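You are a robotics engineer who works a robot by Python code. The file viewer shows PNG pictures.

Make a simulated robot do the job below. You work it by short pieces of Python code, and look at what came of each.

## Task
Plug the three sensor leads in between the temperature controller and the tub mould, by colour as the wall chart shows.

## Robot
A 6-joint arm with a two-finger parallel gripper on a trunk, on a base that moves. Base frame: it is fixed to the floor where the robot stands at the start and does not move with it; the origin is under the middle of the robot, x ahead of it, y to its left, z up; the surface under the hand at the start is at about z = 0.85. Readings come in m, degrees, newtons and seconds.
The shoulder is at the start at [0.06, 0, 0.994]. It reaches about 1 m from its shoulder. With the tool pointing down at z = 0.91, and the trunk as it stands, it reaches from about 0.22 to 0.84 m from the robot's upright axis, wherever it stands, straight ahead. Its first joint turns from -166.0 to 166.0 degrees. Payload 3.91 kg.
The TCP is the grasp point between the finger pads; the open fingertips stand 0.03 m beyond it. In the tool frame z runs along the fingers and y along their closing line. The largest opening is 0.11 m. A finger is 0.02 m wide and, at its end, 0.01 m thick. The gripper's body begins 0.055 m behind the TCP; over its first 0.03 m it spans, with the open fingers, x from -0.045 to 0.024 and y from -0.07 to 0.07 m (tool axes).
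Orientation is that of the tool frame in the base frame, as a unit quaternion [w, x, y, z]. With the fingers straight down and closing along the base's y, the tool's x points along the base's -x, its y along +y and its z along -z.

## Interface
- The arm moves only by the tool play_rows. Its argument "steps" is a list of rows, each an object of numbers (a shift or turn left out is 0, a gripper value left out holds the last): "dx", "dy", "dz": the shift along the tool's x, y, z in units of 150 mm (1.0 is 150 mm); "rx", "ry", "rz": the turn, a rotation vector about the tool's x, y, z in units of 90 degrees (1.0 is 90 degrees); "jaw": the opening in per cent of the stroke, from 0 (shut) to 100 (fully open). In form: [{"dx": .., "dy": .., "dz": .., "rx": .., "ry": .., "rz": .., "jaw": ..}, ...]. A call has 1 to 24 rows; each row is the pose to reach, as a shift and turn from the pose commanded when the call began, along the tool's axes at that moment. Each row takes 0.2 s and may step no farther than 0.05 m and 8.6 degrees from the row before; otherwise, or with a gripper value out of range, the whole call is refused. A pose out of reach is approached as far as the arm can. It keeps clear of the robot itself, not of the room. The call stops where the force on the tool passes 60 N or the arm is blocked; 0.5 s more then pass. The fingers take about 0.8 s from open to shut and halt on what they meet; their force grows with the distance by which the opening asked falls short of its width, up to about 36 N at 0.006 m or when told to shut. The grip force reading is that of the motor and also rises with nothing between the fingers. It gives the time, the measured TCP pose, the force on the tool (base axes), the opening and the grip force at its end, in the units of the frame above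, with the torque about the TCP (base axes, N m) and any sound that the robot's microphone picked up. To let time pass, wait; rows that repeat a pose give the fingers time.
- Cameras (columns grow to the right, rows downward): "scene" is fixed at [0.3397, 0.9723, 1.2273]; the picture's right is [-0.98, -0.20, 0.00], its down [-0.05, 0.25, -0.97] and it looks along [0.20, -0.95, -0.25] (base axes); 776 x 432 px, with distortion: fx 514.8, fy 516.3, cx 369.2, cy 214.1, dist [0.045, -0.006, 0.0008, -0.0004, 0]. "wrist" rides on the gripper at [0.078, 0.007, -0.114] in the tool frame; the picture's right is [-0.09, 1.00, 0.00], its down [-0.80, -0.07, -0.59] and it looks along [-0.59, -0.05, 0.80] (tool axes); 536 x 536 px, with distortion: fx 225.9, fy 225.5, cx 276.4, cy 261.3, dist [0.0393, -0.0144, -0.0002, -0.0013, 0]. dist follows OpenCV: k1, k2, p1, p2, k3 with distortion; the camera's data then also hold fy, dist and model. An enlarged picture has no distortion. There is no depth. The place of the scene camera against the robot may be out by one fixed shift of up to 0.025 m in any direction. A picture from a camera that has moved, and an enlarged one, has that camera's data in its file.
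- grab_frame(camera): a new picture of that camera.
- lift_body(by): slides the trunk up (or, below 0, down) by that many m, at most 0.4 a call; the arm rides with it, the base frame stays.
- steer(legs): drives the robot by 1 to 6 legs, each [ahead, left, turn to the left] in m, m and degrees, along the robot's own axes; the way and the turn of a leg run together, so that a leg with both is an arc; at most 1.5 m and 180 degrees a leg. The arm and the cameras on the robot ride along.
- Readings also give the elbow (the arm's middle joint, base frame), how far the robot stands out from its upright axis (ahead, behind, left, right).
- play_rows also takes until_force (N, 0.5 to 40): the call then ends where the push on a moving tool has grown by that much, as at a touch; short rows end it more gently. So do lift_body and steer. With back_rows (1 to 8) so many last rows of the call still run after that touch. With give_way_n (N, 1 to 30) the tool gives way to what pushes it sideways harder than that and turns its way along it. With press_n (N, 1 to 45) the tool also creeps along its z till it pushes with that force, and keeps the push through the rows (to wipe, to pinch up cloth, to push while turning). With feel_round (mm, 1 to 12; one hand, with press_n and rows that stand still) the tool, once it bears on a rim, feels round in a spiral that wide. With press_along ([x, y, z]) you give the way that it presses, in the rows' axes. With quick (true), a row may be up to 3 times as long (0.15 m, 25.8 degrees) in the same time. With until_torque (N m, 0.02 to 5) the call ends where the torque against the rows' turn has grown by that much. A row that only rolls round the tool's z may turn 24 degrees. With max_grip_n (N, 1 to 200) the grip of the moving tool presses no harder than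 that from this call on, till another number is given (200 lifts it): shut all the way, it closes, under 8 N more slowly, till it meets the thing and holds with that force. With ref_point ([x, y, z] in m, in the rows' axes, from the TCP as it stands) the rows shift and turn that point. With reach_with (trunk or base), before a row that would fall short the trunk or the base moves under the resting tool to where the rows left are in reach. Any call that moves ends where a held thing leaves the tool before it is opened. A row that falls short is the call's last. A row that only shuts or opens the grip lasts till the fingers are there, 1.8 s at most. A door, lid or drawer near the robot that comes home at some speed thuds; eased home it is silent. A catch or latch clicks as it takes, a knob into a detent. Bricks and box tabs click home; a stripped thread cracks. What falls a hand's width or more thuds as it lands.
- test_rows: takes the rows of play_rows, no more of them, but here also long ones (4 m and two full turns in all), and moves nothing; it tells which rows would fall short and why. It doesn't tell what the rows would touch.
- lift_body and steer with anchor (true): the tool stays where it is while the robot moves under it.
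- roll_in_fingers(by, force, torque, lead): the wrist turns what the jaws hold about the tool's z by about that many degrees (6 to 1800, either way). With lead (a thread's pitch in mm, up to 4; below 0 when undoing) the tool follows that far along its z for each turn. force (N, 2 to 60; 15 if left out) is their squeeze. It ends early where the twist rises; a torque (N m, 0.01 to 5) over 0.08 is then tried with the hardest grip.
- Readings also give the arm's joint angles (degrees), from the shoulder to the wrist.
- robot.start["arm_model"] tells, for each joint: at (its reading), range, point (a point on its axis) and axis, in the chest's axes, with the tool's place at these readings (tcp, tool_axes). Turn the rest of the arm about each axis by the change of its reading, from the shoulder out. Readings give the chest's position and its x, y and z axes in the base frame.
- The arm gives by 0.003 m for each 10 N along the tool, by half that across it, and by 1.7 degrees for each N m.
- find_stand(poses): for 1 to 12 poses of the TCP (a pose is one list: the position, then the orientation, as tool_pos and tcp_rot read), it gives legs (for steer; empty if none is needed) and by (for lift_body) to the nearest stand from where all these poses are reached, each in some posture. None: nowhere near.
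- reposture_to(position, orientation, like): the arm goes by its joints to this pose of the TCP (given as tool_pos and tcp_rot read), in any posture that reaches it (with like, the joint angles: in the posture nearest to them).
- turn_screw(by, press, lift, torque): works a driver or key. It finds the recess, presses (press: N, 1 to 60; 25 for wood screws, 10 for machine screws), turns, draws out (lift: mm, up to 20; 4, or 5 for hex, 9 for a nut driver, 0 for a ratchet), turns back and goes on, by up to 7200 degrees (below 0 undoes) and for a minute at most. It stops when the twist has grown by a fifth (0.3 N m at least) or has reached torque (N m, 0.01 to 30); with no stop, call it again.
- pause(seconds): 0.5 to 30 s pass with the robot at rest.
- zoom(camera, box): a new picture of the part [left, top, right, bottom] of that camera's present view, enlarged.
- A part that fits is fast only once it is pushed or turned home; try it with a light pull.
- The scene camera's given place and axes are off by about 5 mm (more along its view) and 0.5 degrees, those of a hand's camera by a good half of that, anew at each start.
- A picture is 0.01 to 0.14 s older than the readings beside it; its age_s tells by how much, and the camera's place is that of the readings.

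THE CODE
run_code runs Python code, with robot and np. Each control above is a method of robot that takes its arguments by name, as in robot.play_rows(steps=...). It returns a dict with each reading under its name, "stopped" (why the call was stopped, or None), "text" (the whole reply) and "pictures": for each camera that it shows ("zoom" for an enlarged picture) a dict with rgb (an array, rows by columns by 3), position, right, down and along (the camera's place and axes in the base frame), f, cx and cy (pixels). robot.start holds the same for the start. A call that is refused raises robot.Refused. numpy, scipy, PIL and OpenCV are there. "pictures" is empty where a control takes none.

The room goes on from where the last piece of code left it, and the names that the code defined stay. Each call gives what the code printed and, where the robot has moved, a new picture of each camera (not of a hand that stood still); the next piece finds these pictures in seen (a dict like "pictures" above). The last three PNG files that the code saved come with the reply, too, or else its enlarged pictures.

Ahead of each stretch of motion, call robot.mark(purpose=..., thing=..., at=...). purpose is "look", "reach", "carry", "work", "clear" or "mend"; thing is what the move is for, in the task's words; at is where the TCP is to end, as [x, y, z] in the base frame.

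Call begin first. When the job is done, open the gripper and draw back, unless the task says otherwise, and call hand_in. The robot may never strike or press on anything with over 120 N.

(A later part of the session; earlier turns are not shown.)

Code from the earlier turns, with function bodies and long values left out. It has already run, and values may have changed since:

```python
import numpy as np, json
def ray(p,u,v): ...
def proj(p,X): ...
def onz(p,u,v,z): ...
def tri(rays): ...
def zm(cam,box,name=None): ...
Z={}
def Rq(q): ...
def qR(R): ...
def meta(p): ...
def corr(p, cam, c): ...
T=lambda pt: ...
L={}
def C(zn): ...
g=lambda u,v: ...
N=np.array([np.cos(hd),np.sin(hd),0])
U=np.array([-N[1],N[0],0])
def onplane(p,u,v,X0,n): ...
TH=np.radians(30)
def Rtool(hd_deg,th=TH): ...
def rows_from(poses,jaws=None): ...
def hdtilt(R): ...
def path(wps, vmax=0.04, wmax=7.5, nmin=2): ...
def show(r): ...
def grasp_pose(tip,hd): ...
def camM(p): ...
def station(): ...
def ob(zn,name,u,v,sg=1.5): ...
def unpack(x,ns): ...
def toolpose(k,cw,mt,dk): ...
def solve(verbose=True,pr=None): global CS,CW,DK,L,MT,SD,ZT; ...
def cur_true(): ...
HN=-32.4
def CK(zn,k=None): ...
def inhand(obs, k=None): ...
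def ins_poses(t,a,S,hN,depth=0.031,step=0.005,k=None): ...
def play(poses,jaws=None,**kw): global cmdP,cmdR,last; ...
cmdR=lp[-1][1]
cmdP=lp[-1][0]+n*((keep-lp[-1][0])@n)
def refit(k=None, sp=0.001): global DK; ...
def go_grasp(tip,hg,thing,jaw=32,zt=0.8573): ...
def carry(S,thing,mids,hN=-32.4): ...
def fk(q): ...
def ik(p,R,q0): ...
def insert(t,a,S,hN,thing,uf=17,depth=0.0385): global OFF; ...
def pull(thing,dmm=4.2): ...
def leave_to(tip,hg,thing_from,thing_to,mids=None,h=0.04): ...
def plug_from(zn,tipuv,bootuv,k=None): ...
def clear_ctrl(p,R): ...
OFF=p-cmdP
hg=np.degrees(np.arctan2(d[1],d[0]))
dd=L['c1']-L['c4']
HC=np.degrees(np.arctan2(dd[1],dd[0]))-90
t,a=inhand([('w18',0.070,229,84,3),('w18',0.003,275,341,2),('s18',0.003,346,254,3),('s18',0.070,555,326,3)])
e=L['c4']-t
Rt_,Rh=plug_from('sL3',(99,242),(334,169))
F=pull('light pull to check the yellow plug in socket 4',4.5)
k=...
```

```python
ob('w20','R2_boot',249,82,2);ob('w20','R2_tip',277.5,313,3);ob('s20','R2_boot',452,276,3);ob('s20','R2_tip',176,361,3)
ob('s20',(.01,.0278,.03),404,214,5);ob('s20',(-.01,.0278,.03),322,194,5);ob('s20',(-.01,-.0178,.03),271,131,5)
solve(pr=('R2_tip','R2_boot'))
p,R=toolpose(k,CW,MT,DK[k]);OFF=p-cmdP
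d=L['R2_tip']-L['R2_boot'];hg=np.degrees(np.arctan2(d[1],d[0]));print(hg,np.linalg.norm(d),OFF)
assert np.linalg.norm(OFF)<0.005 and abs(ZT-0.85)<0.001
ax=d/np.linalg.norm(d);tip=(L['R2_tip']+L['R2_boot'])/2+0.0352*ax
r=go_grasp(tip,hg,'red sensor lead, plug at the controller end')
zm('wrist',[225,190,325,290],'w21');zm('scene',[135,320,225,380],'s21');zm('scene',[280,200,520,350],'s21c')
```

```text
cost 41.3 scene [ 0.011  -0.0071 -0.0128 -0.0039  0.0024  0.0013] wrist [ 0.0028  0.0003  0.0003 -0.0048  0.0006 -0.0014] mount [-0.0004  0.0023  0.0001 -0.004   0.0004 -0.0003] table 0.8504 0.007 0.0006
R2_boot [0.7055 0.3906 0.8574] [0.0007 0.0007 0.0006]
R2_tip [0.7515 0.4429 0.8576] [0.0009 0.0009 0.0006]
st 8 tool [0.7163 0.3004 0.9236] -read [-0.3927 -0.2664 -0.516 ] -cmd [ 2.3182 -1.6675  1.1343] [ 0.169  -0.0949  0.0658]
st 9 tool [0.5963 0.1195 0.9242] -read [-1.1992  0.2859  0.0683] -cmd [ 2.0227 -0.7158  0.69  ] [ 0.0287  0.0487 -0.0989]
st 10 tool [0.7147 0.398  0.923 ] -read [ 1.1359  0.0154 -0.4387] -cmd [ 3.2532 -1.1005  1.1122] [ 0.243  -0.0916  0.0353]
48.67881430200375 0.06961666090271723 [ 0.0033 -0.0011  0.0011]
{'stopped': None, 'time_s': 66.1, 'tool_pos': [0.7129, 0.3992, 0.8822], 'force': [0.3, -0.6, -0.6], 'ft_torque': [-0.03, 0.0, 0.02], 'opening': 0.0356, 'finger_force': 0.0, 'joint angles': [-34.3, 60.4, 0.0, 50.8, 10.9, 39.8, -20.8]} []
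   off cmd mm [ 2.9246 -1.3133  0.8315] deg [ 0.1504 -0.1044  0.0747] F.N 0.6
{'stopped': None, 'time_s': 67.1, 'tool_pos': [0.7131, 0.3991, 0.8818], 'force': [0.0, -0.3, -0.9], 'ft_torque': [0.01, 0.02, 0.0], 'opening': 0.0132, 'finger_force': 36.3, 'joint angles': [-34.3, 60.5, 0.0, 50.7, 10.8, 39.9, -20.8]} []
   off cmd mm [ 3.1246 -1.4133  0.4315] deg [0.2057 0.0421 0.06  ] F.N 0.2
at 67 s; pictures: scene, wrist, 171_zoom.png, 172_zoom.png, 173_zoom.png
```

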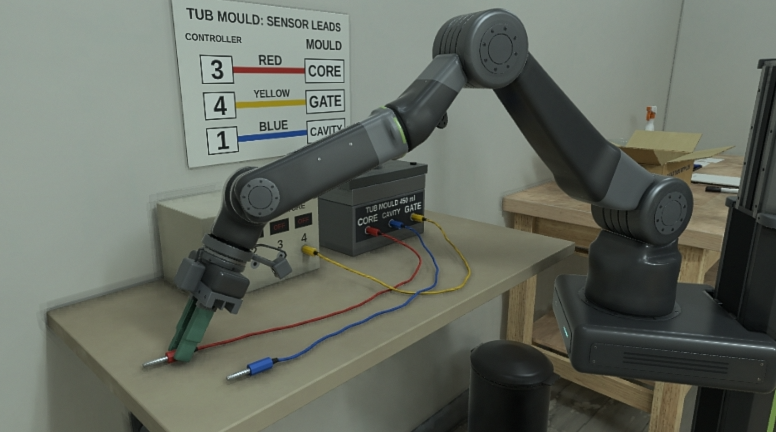

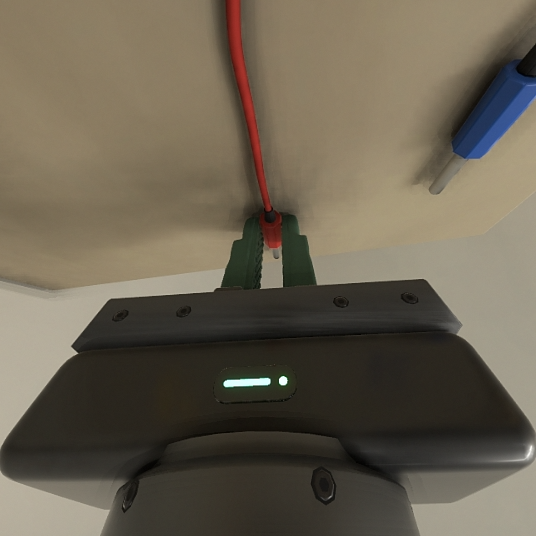

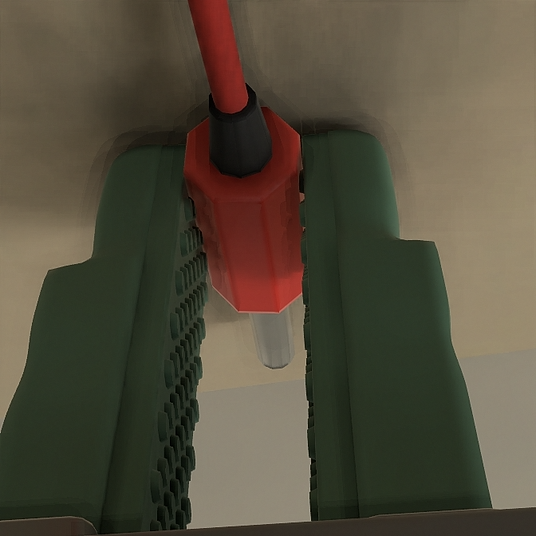

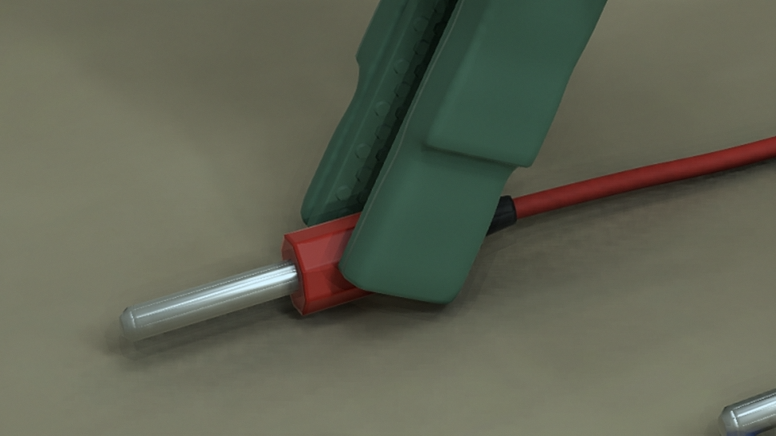

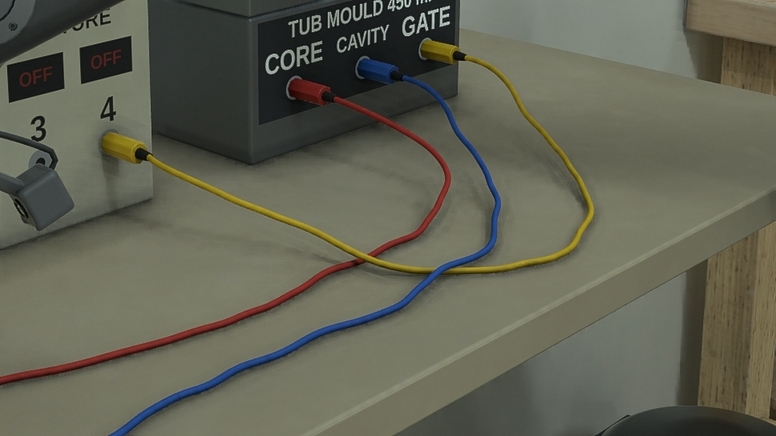

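```python
OFF=np.array([0.0026,-0.001,0.0008])
r=carry(L['c3'],'red sensor lead to socket 3 of the controller',lambda tp:[(cmdP+[0,0,0.05]-0.03*U+0.005*N,hg-6,TH),(tp-0.02*N+0.06*U+[0,0,0.025],HN+16,TH)],hN=-32.5)
k=station()
zm('wrist',[225,190,325,290],'w22');zm('scene',[255,228,325,278],'s22');zm('wrist',[310,200,440,300],'w22g')
```

```text
14 max tip N 0.496 max body N 0.451
{'stopped': None, 'time_s': 70.3, 'tool_pos': [0.6275, 0.1648, 0.9244], 'force': [0.5, -0.4, -0.2], 'ft_torque': [-0.02, -0.06, -0.02], 'opening': 0.0132, 'finger_force': 36.1, 'joint angles': [-29.8, 42.8, 0.0, 88.1, -41.6, 41.8, 92.1]} []
   off cmd mm [ 3.7673 -1.3338  0.6242] deg [-0.2408 -0.1093 -0.1048] F.N 0.6
at 70 s; pictures: scene, wrist, 177_zoom.png, 178_zoom.png, 179_zoom.png
```

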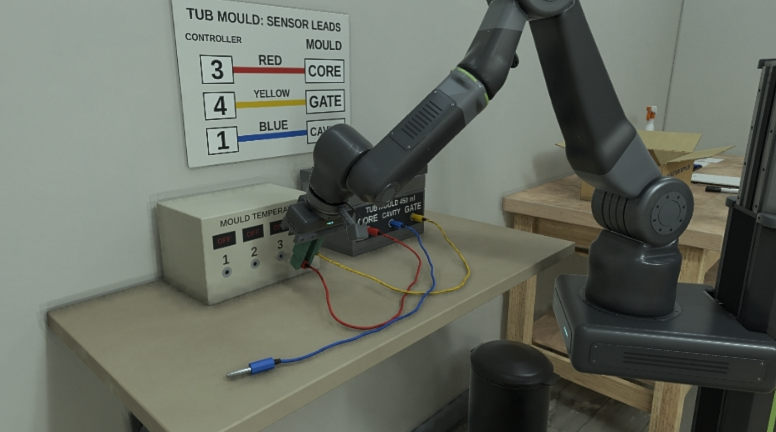

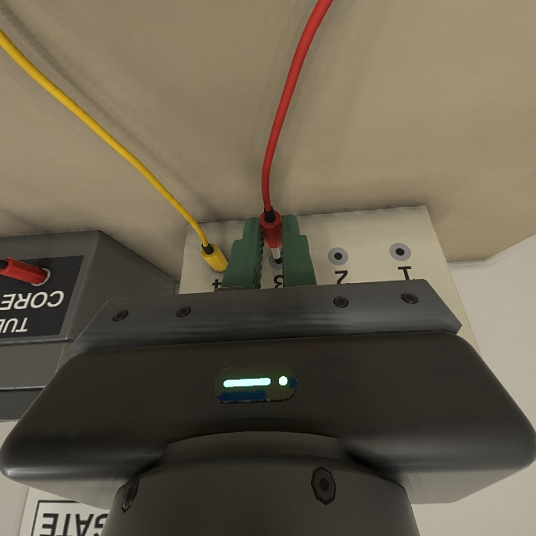

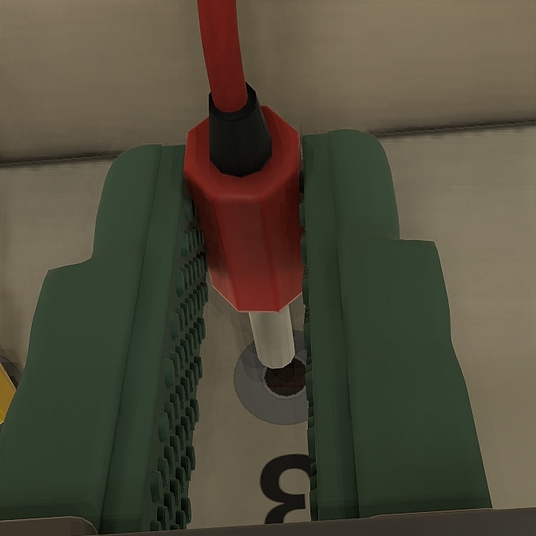

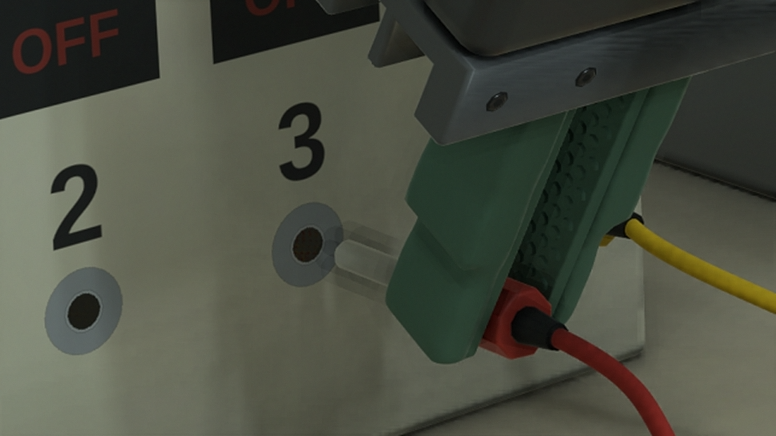

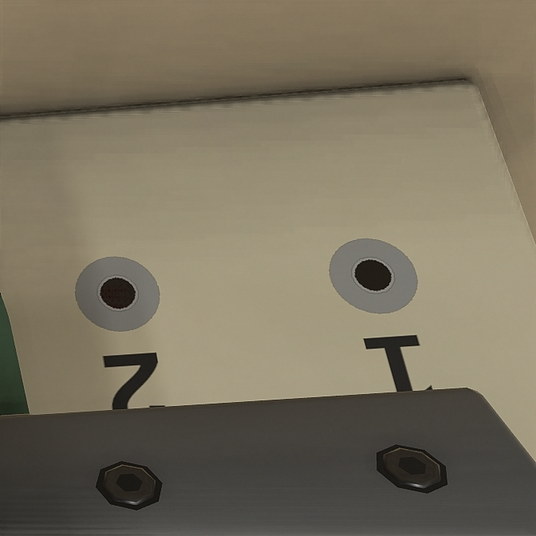

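```python
ob('w22','c3',285.5,376,2);ob('w22g','c2',117.5,293,0.8);ob('w22g','c1',373,275,0.8);ob('s22','c3',307.5,244.5,1.5);ob('s22','c2',83.5,311,1.5)
p,R=refit()
t,a=inhand([('w22',0.070,232,98,3),('w22',0.003,274.5,349.5,2),('s22',0.003,352,259,3),('s22',0.070,555,338,3)])
e=L['c3']-t;print('socket - tip (N,U,z) mm',e@N*1e3,e@U*1e3,e[2]*1e3)
assert abs(e@U)<0.002 and abs(e[2])<0.0025 and abs(a[2])<0.03
r=insert(t,a,L['c3'],-32.5,'push the red plug home in socket 3')
zm('wrist',[225,190,325,290],'w23');zm('scene',[255,228,325,278],'s23');zm('scene',[205,330,315,400],'sL4')
```

```text
dk [-0.8472 -0.1136  0.3111  0.0986 -0.5577  0.1197] res [ 0.  -0.2 -0.3 -0.1  0.   0.2 -0.  -0.2 -0.2 -0.3] 
 true-cmd [ 3.1511 -2.1545  0.194 ] [-0.1683 -0.1837 -0.0844]
in hand mm [-1.2439 -0.4834 -0.3942] pitch,yaw [-0.2919 -0.2283] res [ 0.2  0.   0.1 -0.8 -1.  -1.3  0.7 -0. ]
heading -32.571817945161506 elev 0.4752708102971238
socket - tip (N,U,z) mm 9.958047198864584 0.9583506097036747 -0.546600177094847
stopped in row 13: the force on the tool changed by as much as was asked; the commanded pose now lies on the row's line, as far along as the tool got
{'stopped': "stopped in row 13: the force on the tool changed by as much as was asked; the commanded pose now lies on the row's line, as far along as the tool got", 'time_s': 73.7, 'tool_pos': [0.6612, 0.1427, 0.9254], 'force': [-5.2, 2.5, 1.6], 'ft_torque': [0.0, 0.09, -0.02], 'opening': 0.0132, 'finger_force': 36.9, 'joint angles': [-26.1, 45.4, 0.0, 82.1, -37.4, 42.7, 84.3]} [('heard', 'snap')]
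   off cmd mm [ 2.7075 -2.3583  1.6798] deg [-0.06    0.5856  0.1128] F.N -5.7
depth mm 30.683582749359708
at 74 s; pictures: scene, wrist, 184_zoom.png, 185_zoom.png, 186_zoom.png
```

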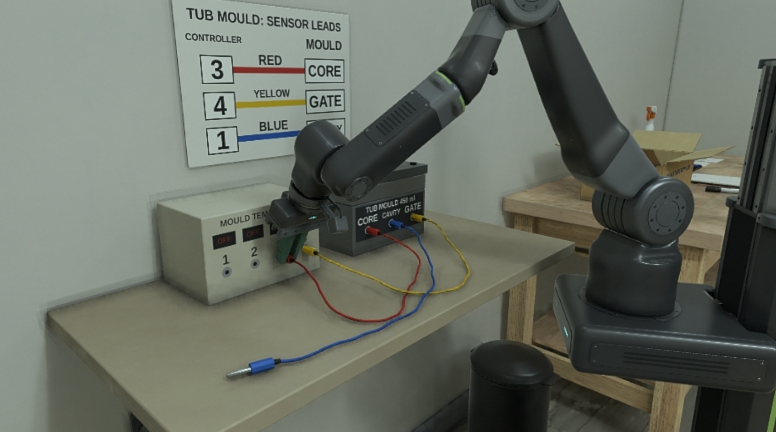

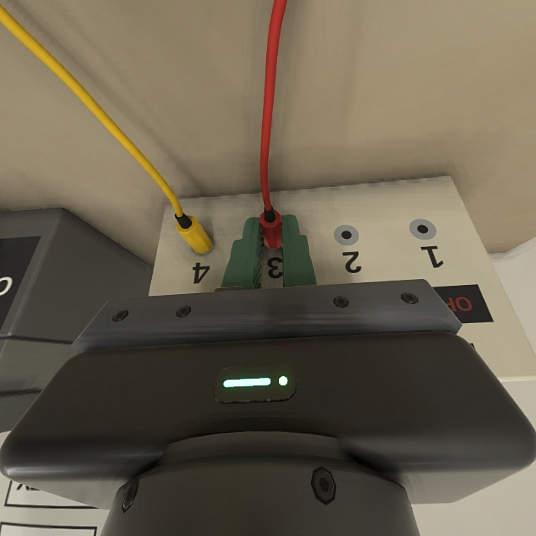

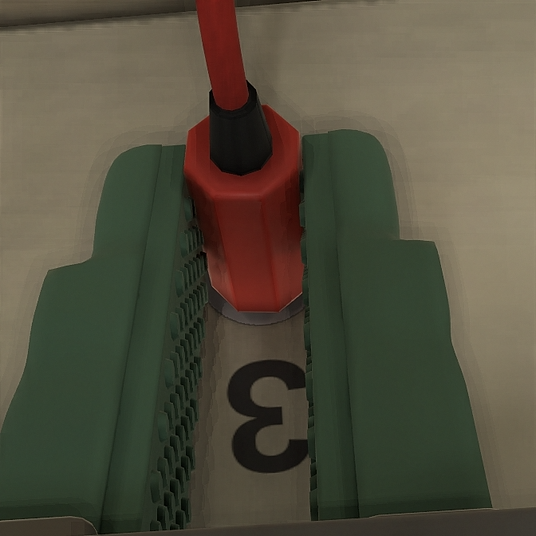

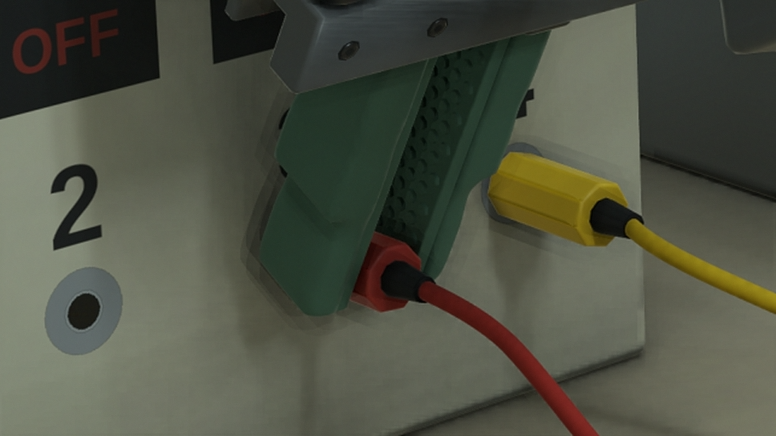

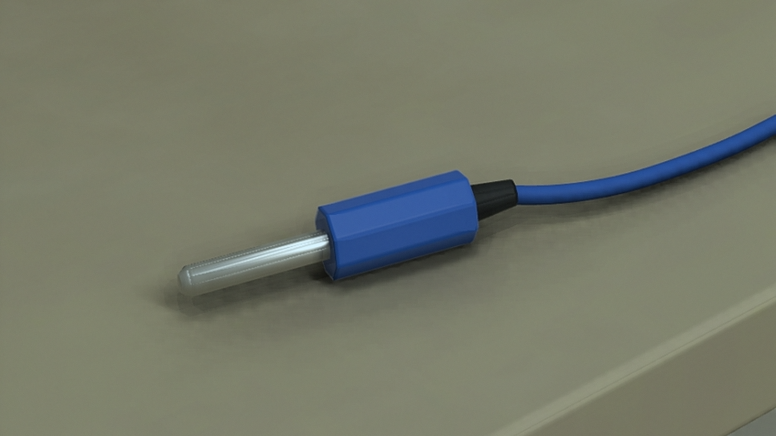

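```python
Bt,Bh=plug_from('sL4',(180,282),(515,192.5))
F=pull('light pull to check the red plug in socket 3',3.6)
if F>1.5:
    gp,_=grasp_pose(Bt,Bh)
    def mids(up,pre):
        return [((up+pre)/2+[0,0,0.012],(HN+Bh)/2-4,TH)]
    up=cmdP-0.025*N+[0,0,0.04];pre=gp-OFF+[0,0,0.04]
    tst=path([(up,HN,TH)]+mids(up,pre)+[(pre,Bh,TH)],vmax=0.04,wmax=7.5)
    cl=[round(clear_ctrl(p,R),3) for p,R in tst];print(cl);assert min(cl)>0.012
    r=leave_to(Bt,Bh,'red plug in socket 3','blue sensor lead, plug at the controller end',mids)
    k=station();zm('wrist',[215,135,335,275],'w24');zm('scene',[210,305,320,390],'s24');zm('scene',[240,215,340,280],'s24c')
```

```text
tip [0.6377 0.4428 0.857 ] N,U 0.3011 0.7156 hd 40.3 len 0.0696
{'stopped': None, 'time_s': 74.6, 'tool_pos': [0.661, 0.1429, 0.925], 'force': [2.8, -2.4, -0.3], 'ft_torque': [0.01, -0.03, 0.0], 'opening': 0.0132, 'finger_force': 35.9, 'joint angles': [-26.3, 45.2, 0.0, 82.8, -39.0, 42.3, 85.8]} []
   off cmd mm [ 5.5471 -4.0873  1.2798] deg [-0.0527 -0.1512  0.0301] F.N 3.7
[0.034, 0.066, 0.082, 0.094, 0.105, 0.117, 0.127, 0.137, 0.148, 0.158, 0.168, 0.175, 0.179]
13 40.25940916242989 [0.478, 0.454, 0.438, 0.428, 0.419, 0.409, 0.398, 0.386, 0.374, 0.362, 0.35, 0.341, 0.337]
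{'stopped': None, 'time_s': 75.4, 'tool_pos': [0.6598, 0.1457, 0.9242], 'force': [-0.8, -0.1, -0.1], 'ft_torque': [-0.04, 0.0, 0.0], 'opening': 0.0352, 'finger_force': 0.0, 'joint angles': [-26.4, 45.2, 0.0, 82.9, -39.0, 42.4, 86.0]} []
   off cmd mm [ 4.3471 -1.2873  0.4798] deg [-0.0527 -0.1512  0.0301] F.N -0.6
{'stopped': None, 'time_s': 78.4, 'tool_pos': [0.5941, 0.4055, 0.9221], 'force': [0.5, -0.3, -0.9], 'ft_torque': [-0.02, 0.01, 0.02], 'opening': 0.0352, 'finger_force': 0.1, 'joint angles': [-43.3, 46.6, 0.0, 74.5, -3.6, 28.7, 5.6]} []
   off cmd mm [ 4.0672 -1.7969 -0.1868] deg [ 0.1617 -0.1859 -0.1456] F.N 0.6
at 78 s; pictures: scene, wrist, 192_zoom.png, 193_zoom.png, 194_zoom.png
```

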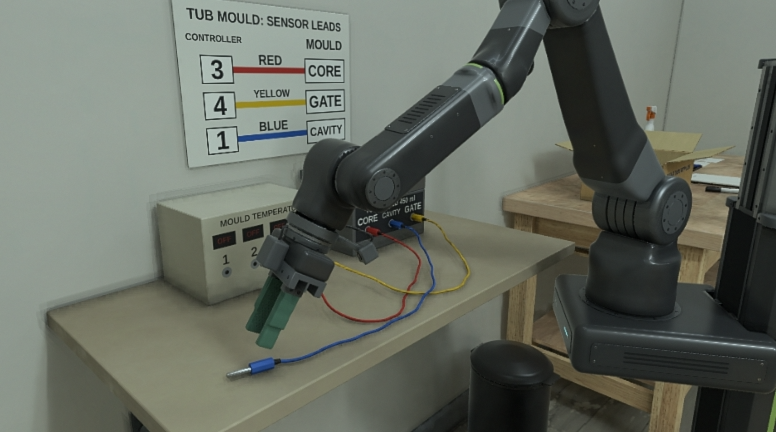

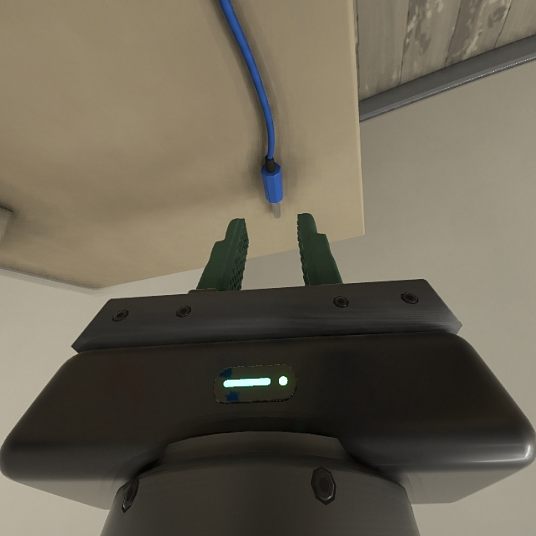

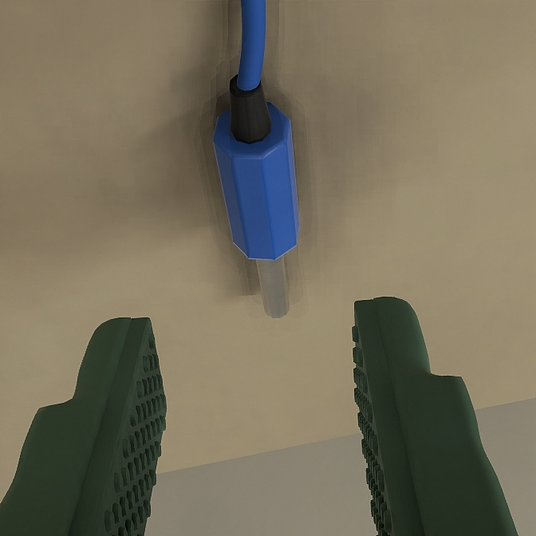

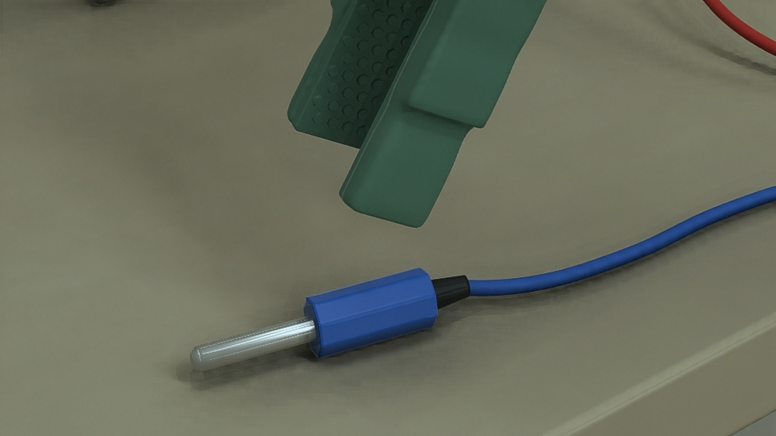

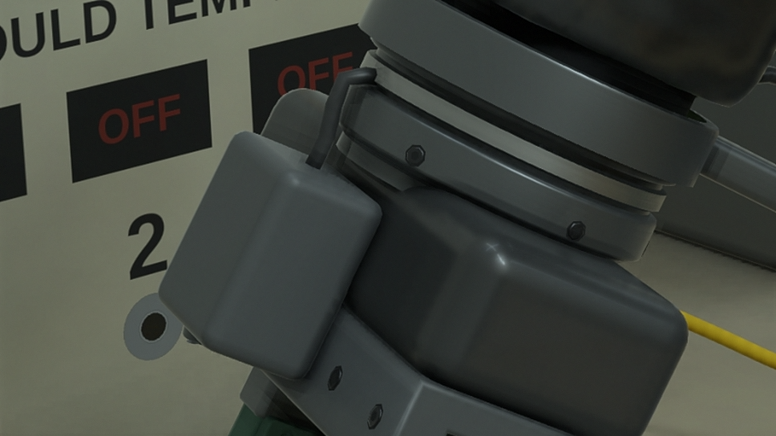

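```python
ob('w24','B2_boot',246,84,2);ob('w24','B2_tip',276.5,314.5,3);ob('s24','B2_boot',467,287,3);ob('s24','B2_tip',192,359,3)
ob('s24',(.01,.0276,.03),421,230,5);ob('s24',(-.01,.0276,.03),345,206,5);ob('s24',(-.01,-.0176,.03),293,129,5)
solve(pr=('B2_tip','B2_boot','c1'))
p,R=toolpose(k,CW,MT,DK[k]);OFF=p-cmdP
d=L['B2_tip']-L['B2_boot'];hg=np.degrees(np.arctan2(d[1],d[0]));print(hg,np.linalg.norm(d),OFF)
assert np.linalg.norm(OFF)<0.007 and abs(ZT-0.85)<0.001
ax=d/np.linalg.norm(d);tip=(L['B2_tip']+L['B2_boot'])/2+0.0352*ax
r=go_grasp(tip,hg,'blue sensor lead, plug at the controller end')
zm('wrist',[225,190,325,290],'w25');zm('scene',[215,330,305,390],'s25')
```

```text
cost 45.8 scene [ 0.0109 -0.0065 -0.0128 -0.0037  0.0024  0.0014] wrist [ 0.0027  0.0003  0.0003 -0.0049  0.0009 -0.0014] mount [-0.0003  0.0022  0.0002 -0.0041  0.0004 -0.0003] table 0.8504 0.007 0.0005
B2_boot [0.5846 0.3986 0.8573] [0.0006 0.0006 0.0006]
B2_tip [0.6374 0.4436 0.8575] [0.0008 0.0008 0.0006]
c1 [0.7451 0.2203 0.8994] [0.0005 0.0004 0.0005]
st 10 tool [0.7148 0.3981 0.923 ] -read [ 1.2492  0.1296 -0.4054] -cmd [ 3.3665 -0.9864  1.1455] [ 0.2342 -0.0939  0.0306]
st 11 tool [0.627  0.1642 0.9241] -read [-0.4953 -0.5762 -0.3445] -cmd [ 3.2719 -1.91    0.2798] [-0.1881 -0.1695 -0.0974]
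st 12 tool [0.5949 0.4053 0.9219] -read [ 0.775  -0.2454 -0.1883] -cmd [ 4.8422 -2.0423 -0.3751] [ 0.2161 -0.117  -0.0794]
40.485085300153244 0.06939601142979063 [ 0.0048 -0.002  -0.0004]
{'stopped': None, 'time_s': 79.5, 'tool_pos': [0.5934, 0.406, 0.8839], 'force': [0.5, -0.2, 1.2], 'ft_torque': [-0.03, 0.02, 0.01], 'opening': 0.0352, 'finger_force': 0.0, 'joint angles': [-43.3, 49.8, 0.0, 76.0, -4.3, 24.1, 6.5]} []
   off cmd mm [ 4.8132 -2.1215  1.0442] deg [ 0.3505 -0.0154  0.0703] F.N 0.5
{'stopped': None, 'time_s': 80.3, 'tool_pos': [0.5936, 0.4056, 0.884], 'force': [0.4, -0.6, 0.1], 'ft_torque': [-0.02, -0.04, 0.02], 'opening': 0.0131, 'finger_force': 36.6, 'joint angles': [-43.2, 49.8, 0.0, 75.8, -3.5, 24.3, 5.2]} []
   off cmd mm [ 5.0132 -2.5215  1.1442] deg [ 0.1529 -0.0508 -0.2516] F.N 0.7
at 80 s; pictures: scene, wrist, 198_zoom.png, 199_zoom.png
```

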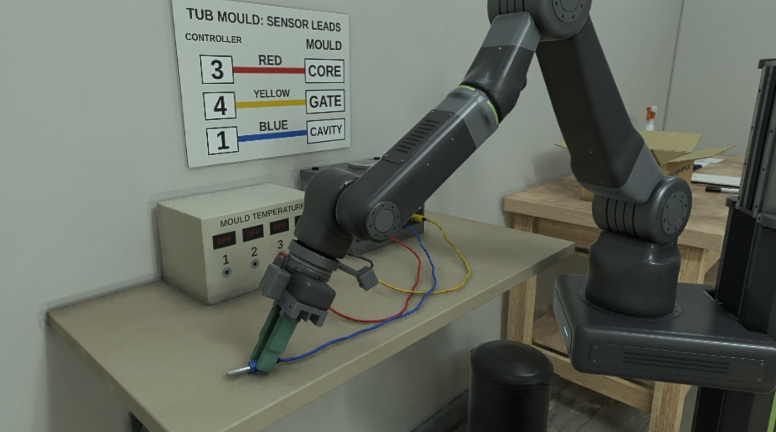

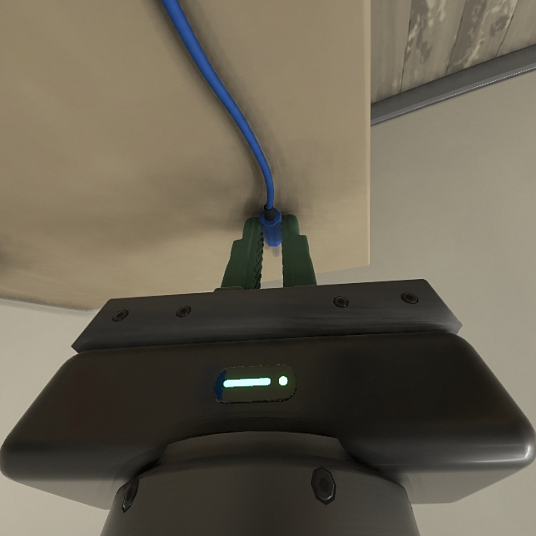

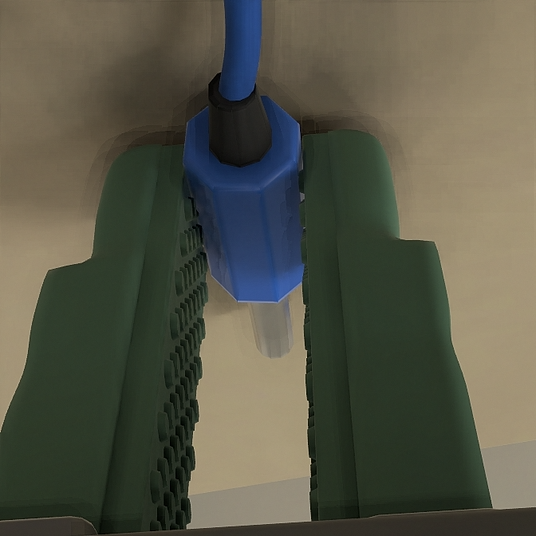

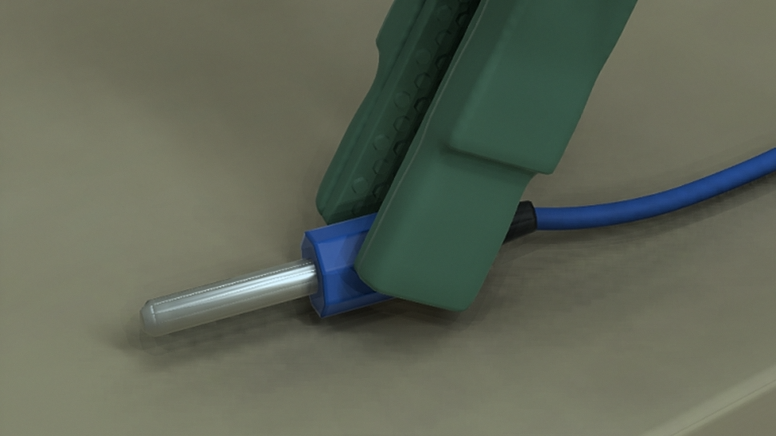

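```python
r=carry(L['c1'],'blue sensor lead to socket 1 of the controller',lambda tp:[(cmdP+[0,0,0.06]-0.015*U+0.02*N,hg-10,TH),(tp-0.04*N+0.015*U+[0,0,0.028],HN+14,TH)],hN=-32.5)
k=station()
zm('wrist',[225,190,325,290],'w26');zm('scene',[205,245,280,300],'s26');zm('wrist',[110,205,240,300],'w26g')
```

```text
13 max tip N 0.494 max body N 0.447
{'stopped': None, 'time_s': 83.4, 'tool_pos': [0.6855, 0.2582, 0.9254], 'force': [0.6, -0.6, -1.1], 'ft_torque': [-0.02, 0.02, -0.02], 'opening': 0.0131, 'finger_force': 35.7, 'joint angles': [-35.1, 52.8, 0.0, 67.0, -35.5, 53.3, 87.6]} []
   off cmd mm [ 4.5774 -1.9505  0.4563] deg [ 0.0837 -0.3286 -0.0447] F.N 0.8
at 83 s; pictures: scene, wrist, 203_zoom.png, 204_zoom.png, 205_zoom.png
```

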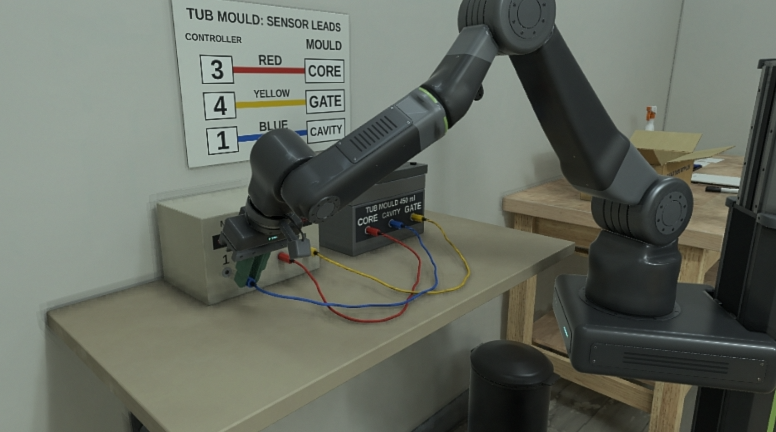

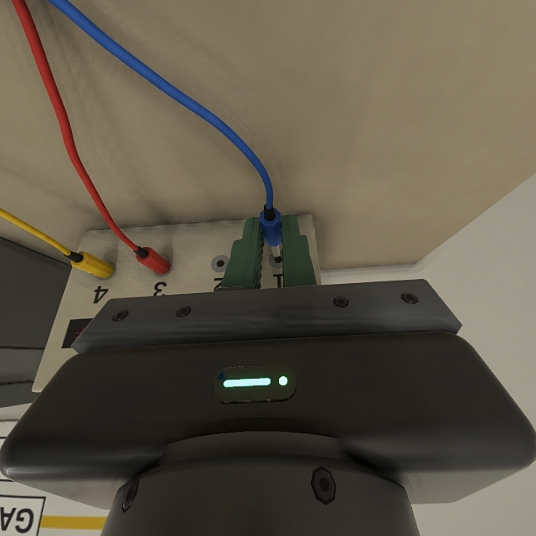

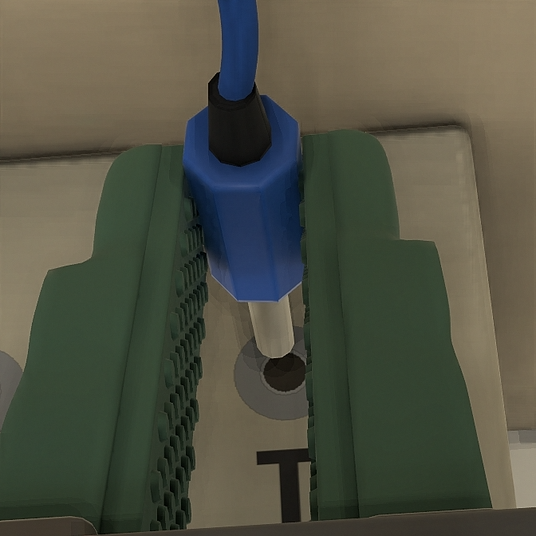

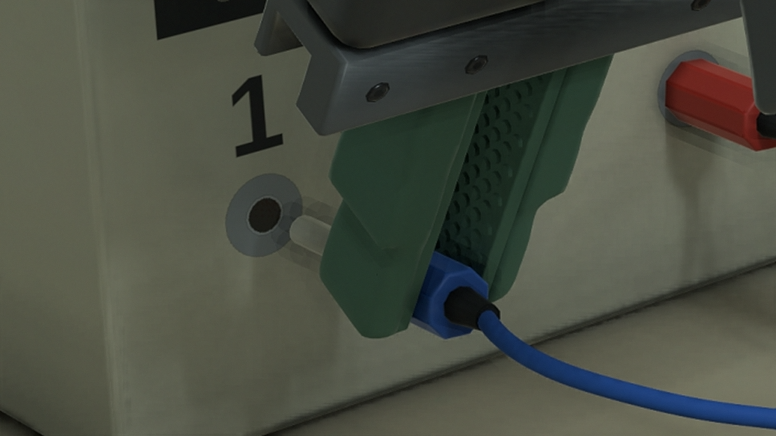

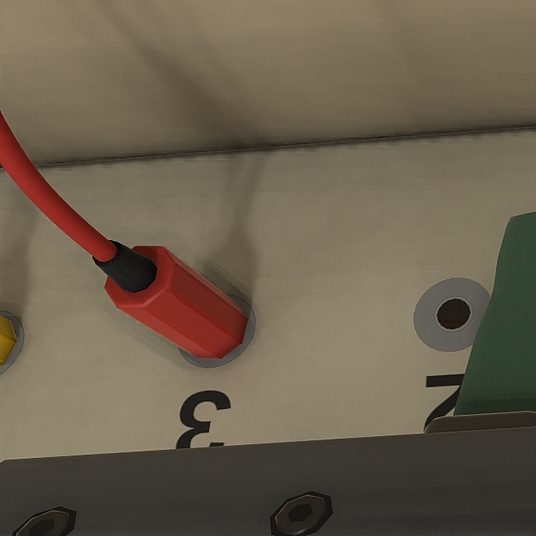

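```python
ob('w26','c1',285,371.5,2);ob('w26g','c2',453.5,313.5,1);ob('s26','c1',264,215,1.5)
p,R=refit()
t,a=inhand([('w26',0.070,231,85,3),('w26',0.003,274,339,2),('s26',0.003,306,232,3),('s26',0.070,487,317,3)])
e=L['c1']-t;print('socket - tip (N,U,z) mm',e@N*1e3,e@U*1e3,e[2]*1e3)
assert abs(e@U)<0.002 and abs(e[2])<0.0025 and abs(a[2])<0.03
r=insert(t,a,L['c1'],-32.5,'push the blue plug home in socket 1')
zm('wrist',[225,190,325,290],'w27');zm('scene',[205,245,280,300],'s27')
```

```text
dk [-0.0857  0.0173 -0.3052 -0.0033 -0.0797 -0.0088] res [ 0.  -0.  -0.1  0.  -0.  -0.2] 
 true-cmd [ 4.671  -2.2775  0.2933] [ 0.0581 -0.2425 -0.0293]
in hand mm [ 0.2371 -0.4017  0.3608] pitch,yaw [-0.028  -0.1342] res [ 0.1  0.3  0.3 -0.4 -0.2 -0.7  0.5  0.5]
heading -32.6377387983189 elev 0.27061159207055696
socket - tip (N,U,z) mm 11.936347223488399 0.7248389835725317 -0.48486128630065295
stopped in row 13: the force on the tool changed by as much as was asked; the commanded pose now lies on the row's line, as far along as the tool got
{'stopped': "stopped in row 13: the force on the tool changed by as much as was asked; the commanded pose now lies on the row's line, as far along as the tool got", 'time_s': 86.7, 'tool_pos': [0.7222, 0.2357, 0.9249], 'force': [-3.7, 2.9, 0.9], 'ft_torque': [0.04, 0.11, 0.01], 'opening': 0.0131, 'finger_force': 35.8, 'joint angles': [-31.5, 55.4, 0.0, 61.0, -32.5, 54.5, 81.0]} [('heard', 'snap')]
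   off cmd mm [ 5.385  -2.3023  0.1655] deg [-0.011   0.5381  0.0521] F.N -4.7
depth mm 30.236504117277107
at 87 s; pictures: scene, wrist, 210_zoom.png, 211_zoom.png
```

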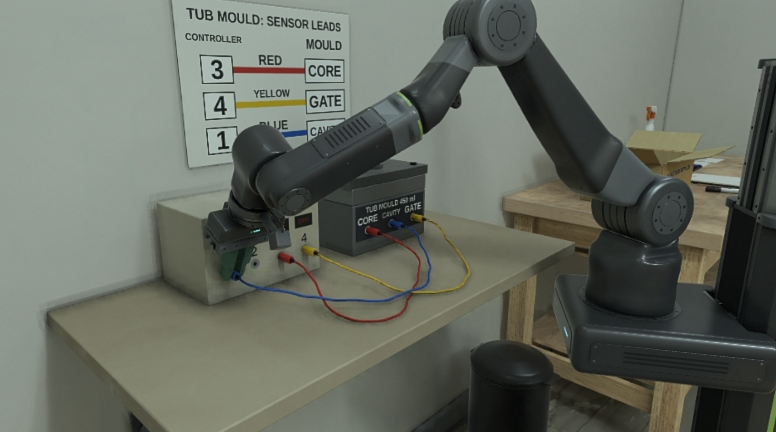

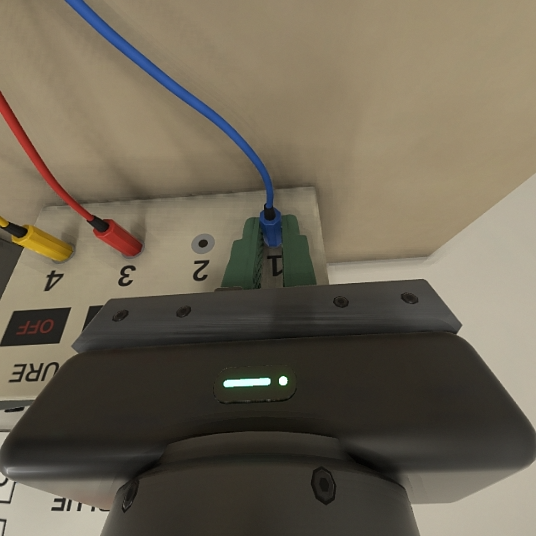

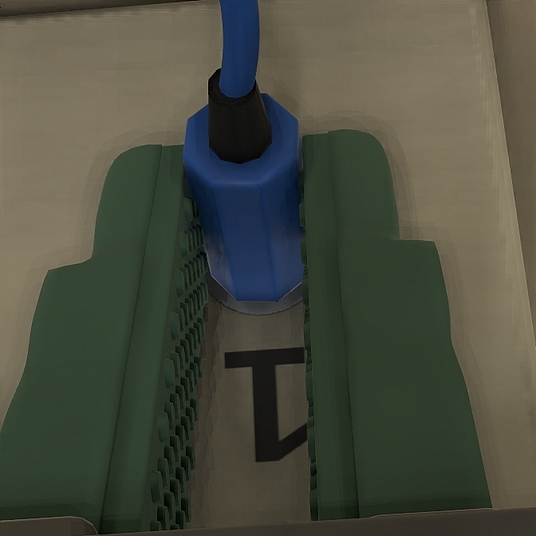

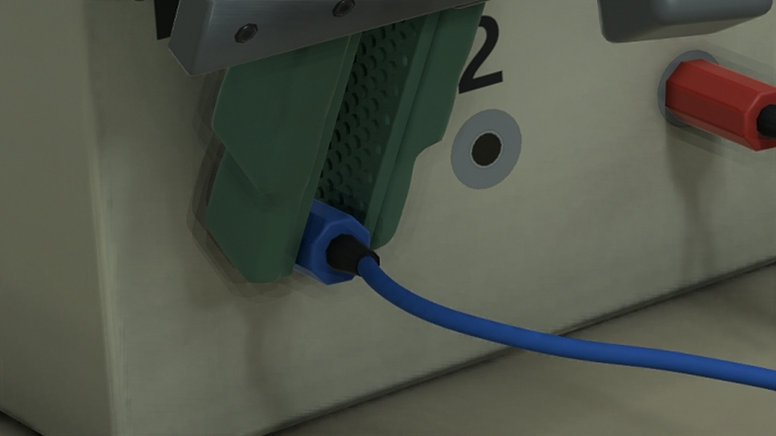

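```python
F=pull('light pull to check the blue plug in socket 1',3.6)
if F>1.5:
    up=cmdP-0.025*N+[0,0,0.04];end=cmdP-0.11*N+[0,0,0.19]
    robot.mark(purpose='clear',thing='blue plug in socket 1; hand clear of the leads',at=[float(v) for v in end])
    play([(cmdP,cmdR)],[32])
    h0=hdtilt(cmdR)[0]
    ps=path([(up,h0,TH),(end,h0,TH)],vmax=0.035)
    jw=[32,32]+list(np.linspace(50,100,len(ps)-4))+[100,100]
    r=play(ps,jw)
    zm('scene',[200,215,340,300],'f1');zm('scene',[345,190,455,260],'f2');zm('scene',[150,150,510,360],'f3')
```

```text
{'stopped': None, 'time_s': 87.6, 'tool_pos': [0.7219, 0.236, 0.9246], 'force': [2.0, -2.3, 0.2], 'ft_torque': [-0.02, -0.05, 0.01], 'opening': 0.0131, 'finger_force': 36.0, 'joint angles': [-31.7, 55.3, 0.0, 61.6, -33.8, 54.1, 82.2]} []
   off cmd mm [ 8.1246 -3.9313 -0.1345] deg [ 0.2457 -0.2803  0.05  ] F.N 2.9
{'stopped': None, 'time_s': 88.4, 'tool_pos': [0.7207, 0.2372, 0.9239], 'force': [-0.4, -0.4, 0.4], 'ft_torque': [0.01, 0.02, -0.01], 'opening': 0.035, 'finger_force': 0.0, 'joint angles': [-31.7, 55.2, 0.0, 61.7, -33.4, 53.9, 82.0]} []
   off cmd mm [ 6.9246 -2.7313 -0.8345] deg [-0.0226 -0.0448  0.202 ] F.N -0.1
{'stopped': None, 'time_s': 90.4, 'tool_pos': [0.626, 0.296, 1.1154], 'force': [-0.6, 0.0, -0.4], 'ft_torque': [-0.02, 0.01, 0.01], 'opening': 0.1098, 'finger_force': 0.1, 'joint angles': [-41.5, 39.5, 0.0, 57.9, -29.8, 75.6, 79.6]} []
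   off cmd mm [ 5.1006 -2.8722  0.6655] deg [ 0.0205 -0.2081 -0.1181] F.N -0.5
at 90 s; pictures: scene, wrist, 216_zoom.png, 217_zoom.png, 218_zoom.png
```

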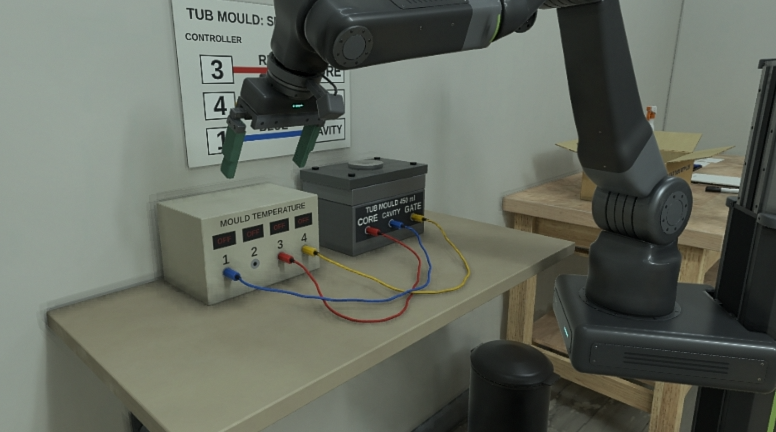

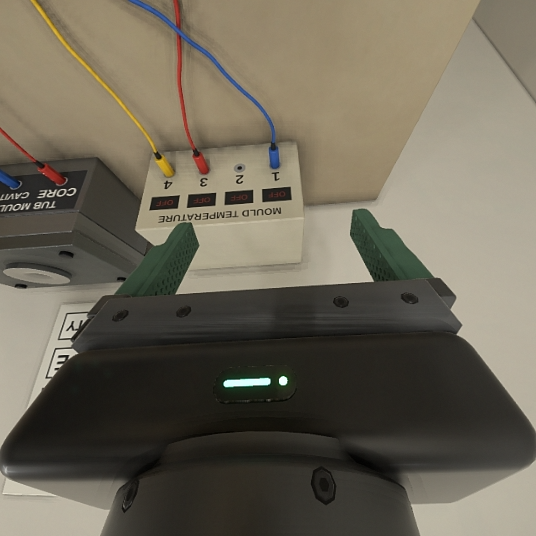

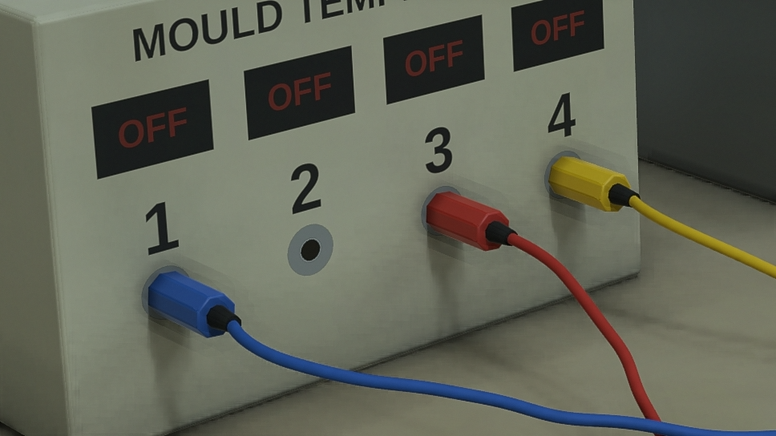

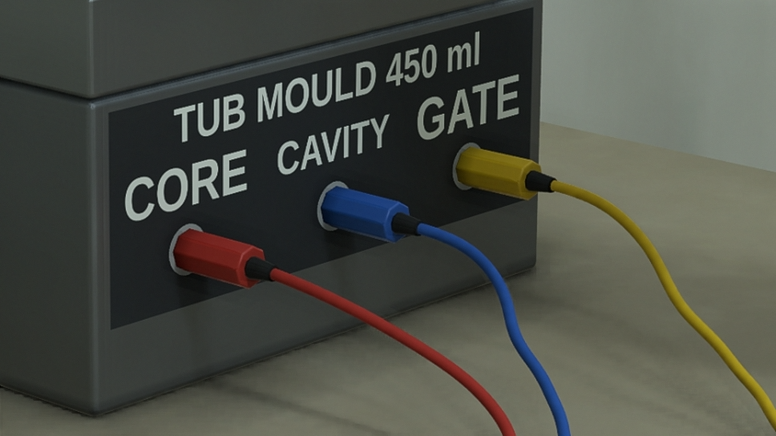

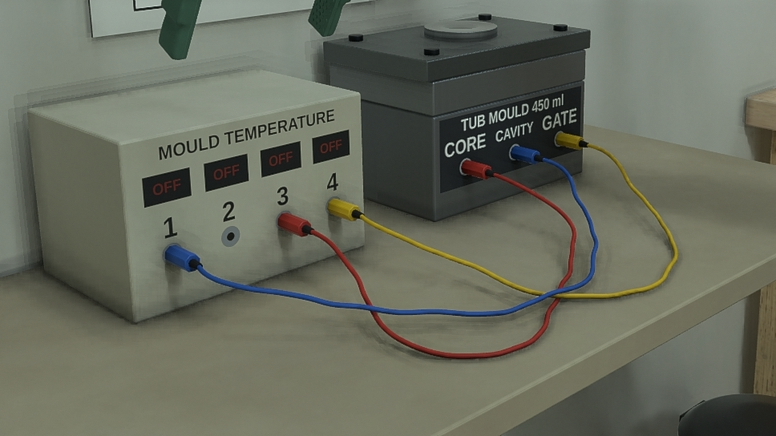

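```python
for zn,nm,uv in(('f1','c1',(233,325)),('f1','c3',(510,237)),('f1','c4',(633,200)),('f2','core',(272,272)),('f2','cav',(417,228)),('f2','gate',(552,185))):
    c=corr(Z[zn],'s',CS);ds=np.linspace(0.03,0.06,301)
    e=np.linalg.norm(proj(c,L[nm]-ds[:,None]*N)-uv,axis=1)
    print(nm,'stands out mm',round(ds[e.argmin()]*1e3,1),'(40 when home) px err',round(e.min(),1))
```

```text
c1 stands out mm 39.4 (40 when home) px err 1.1
c3 stands out mm 38.7 (40 when home) px err 0.2
c4 stands out mm 39.2 (40 when home) px err 1.0
core stands out mm 38.9 (40 when home) px err 0.9
cav stands out mm 38.6 (40 when home) px err 0.9
gate stands out mm 39.3 (40 when home) px err 0.8
at 90 s; pictures: none, as the robot has not moved
```

Request:
hand_in()

```text
Handed in.
```

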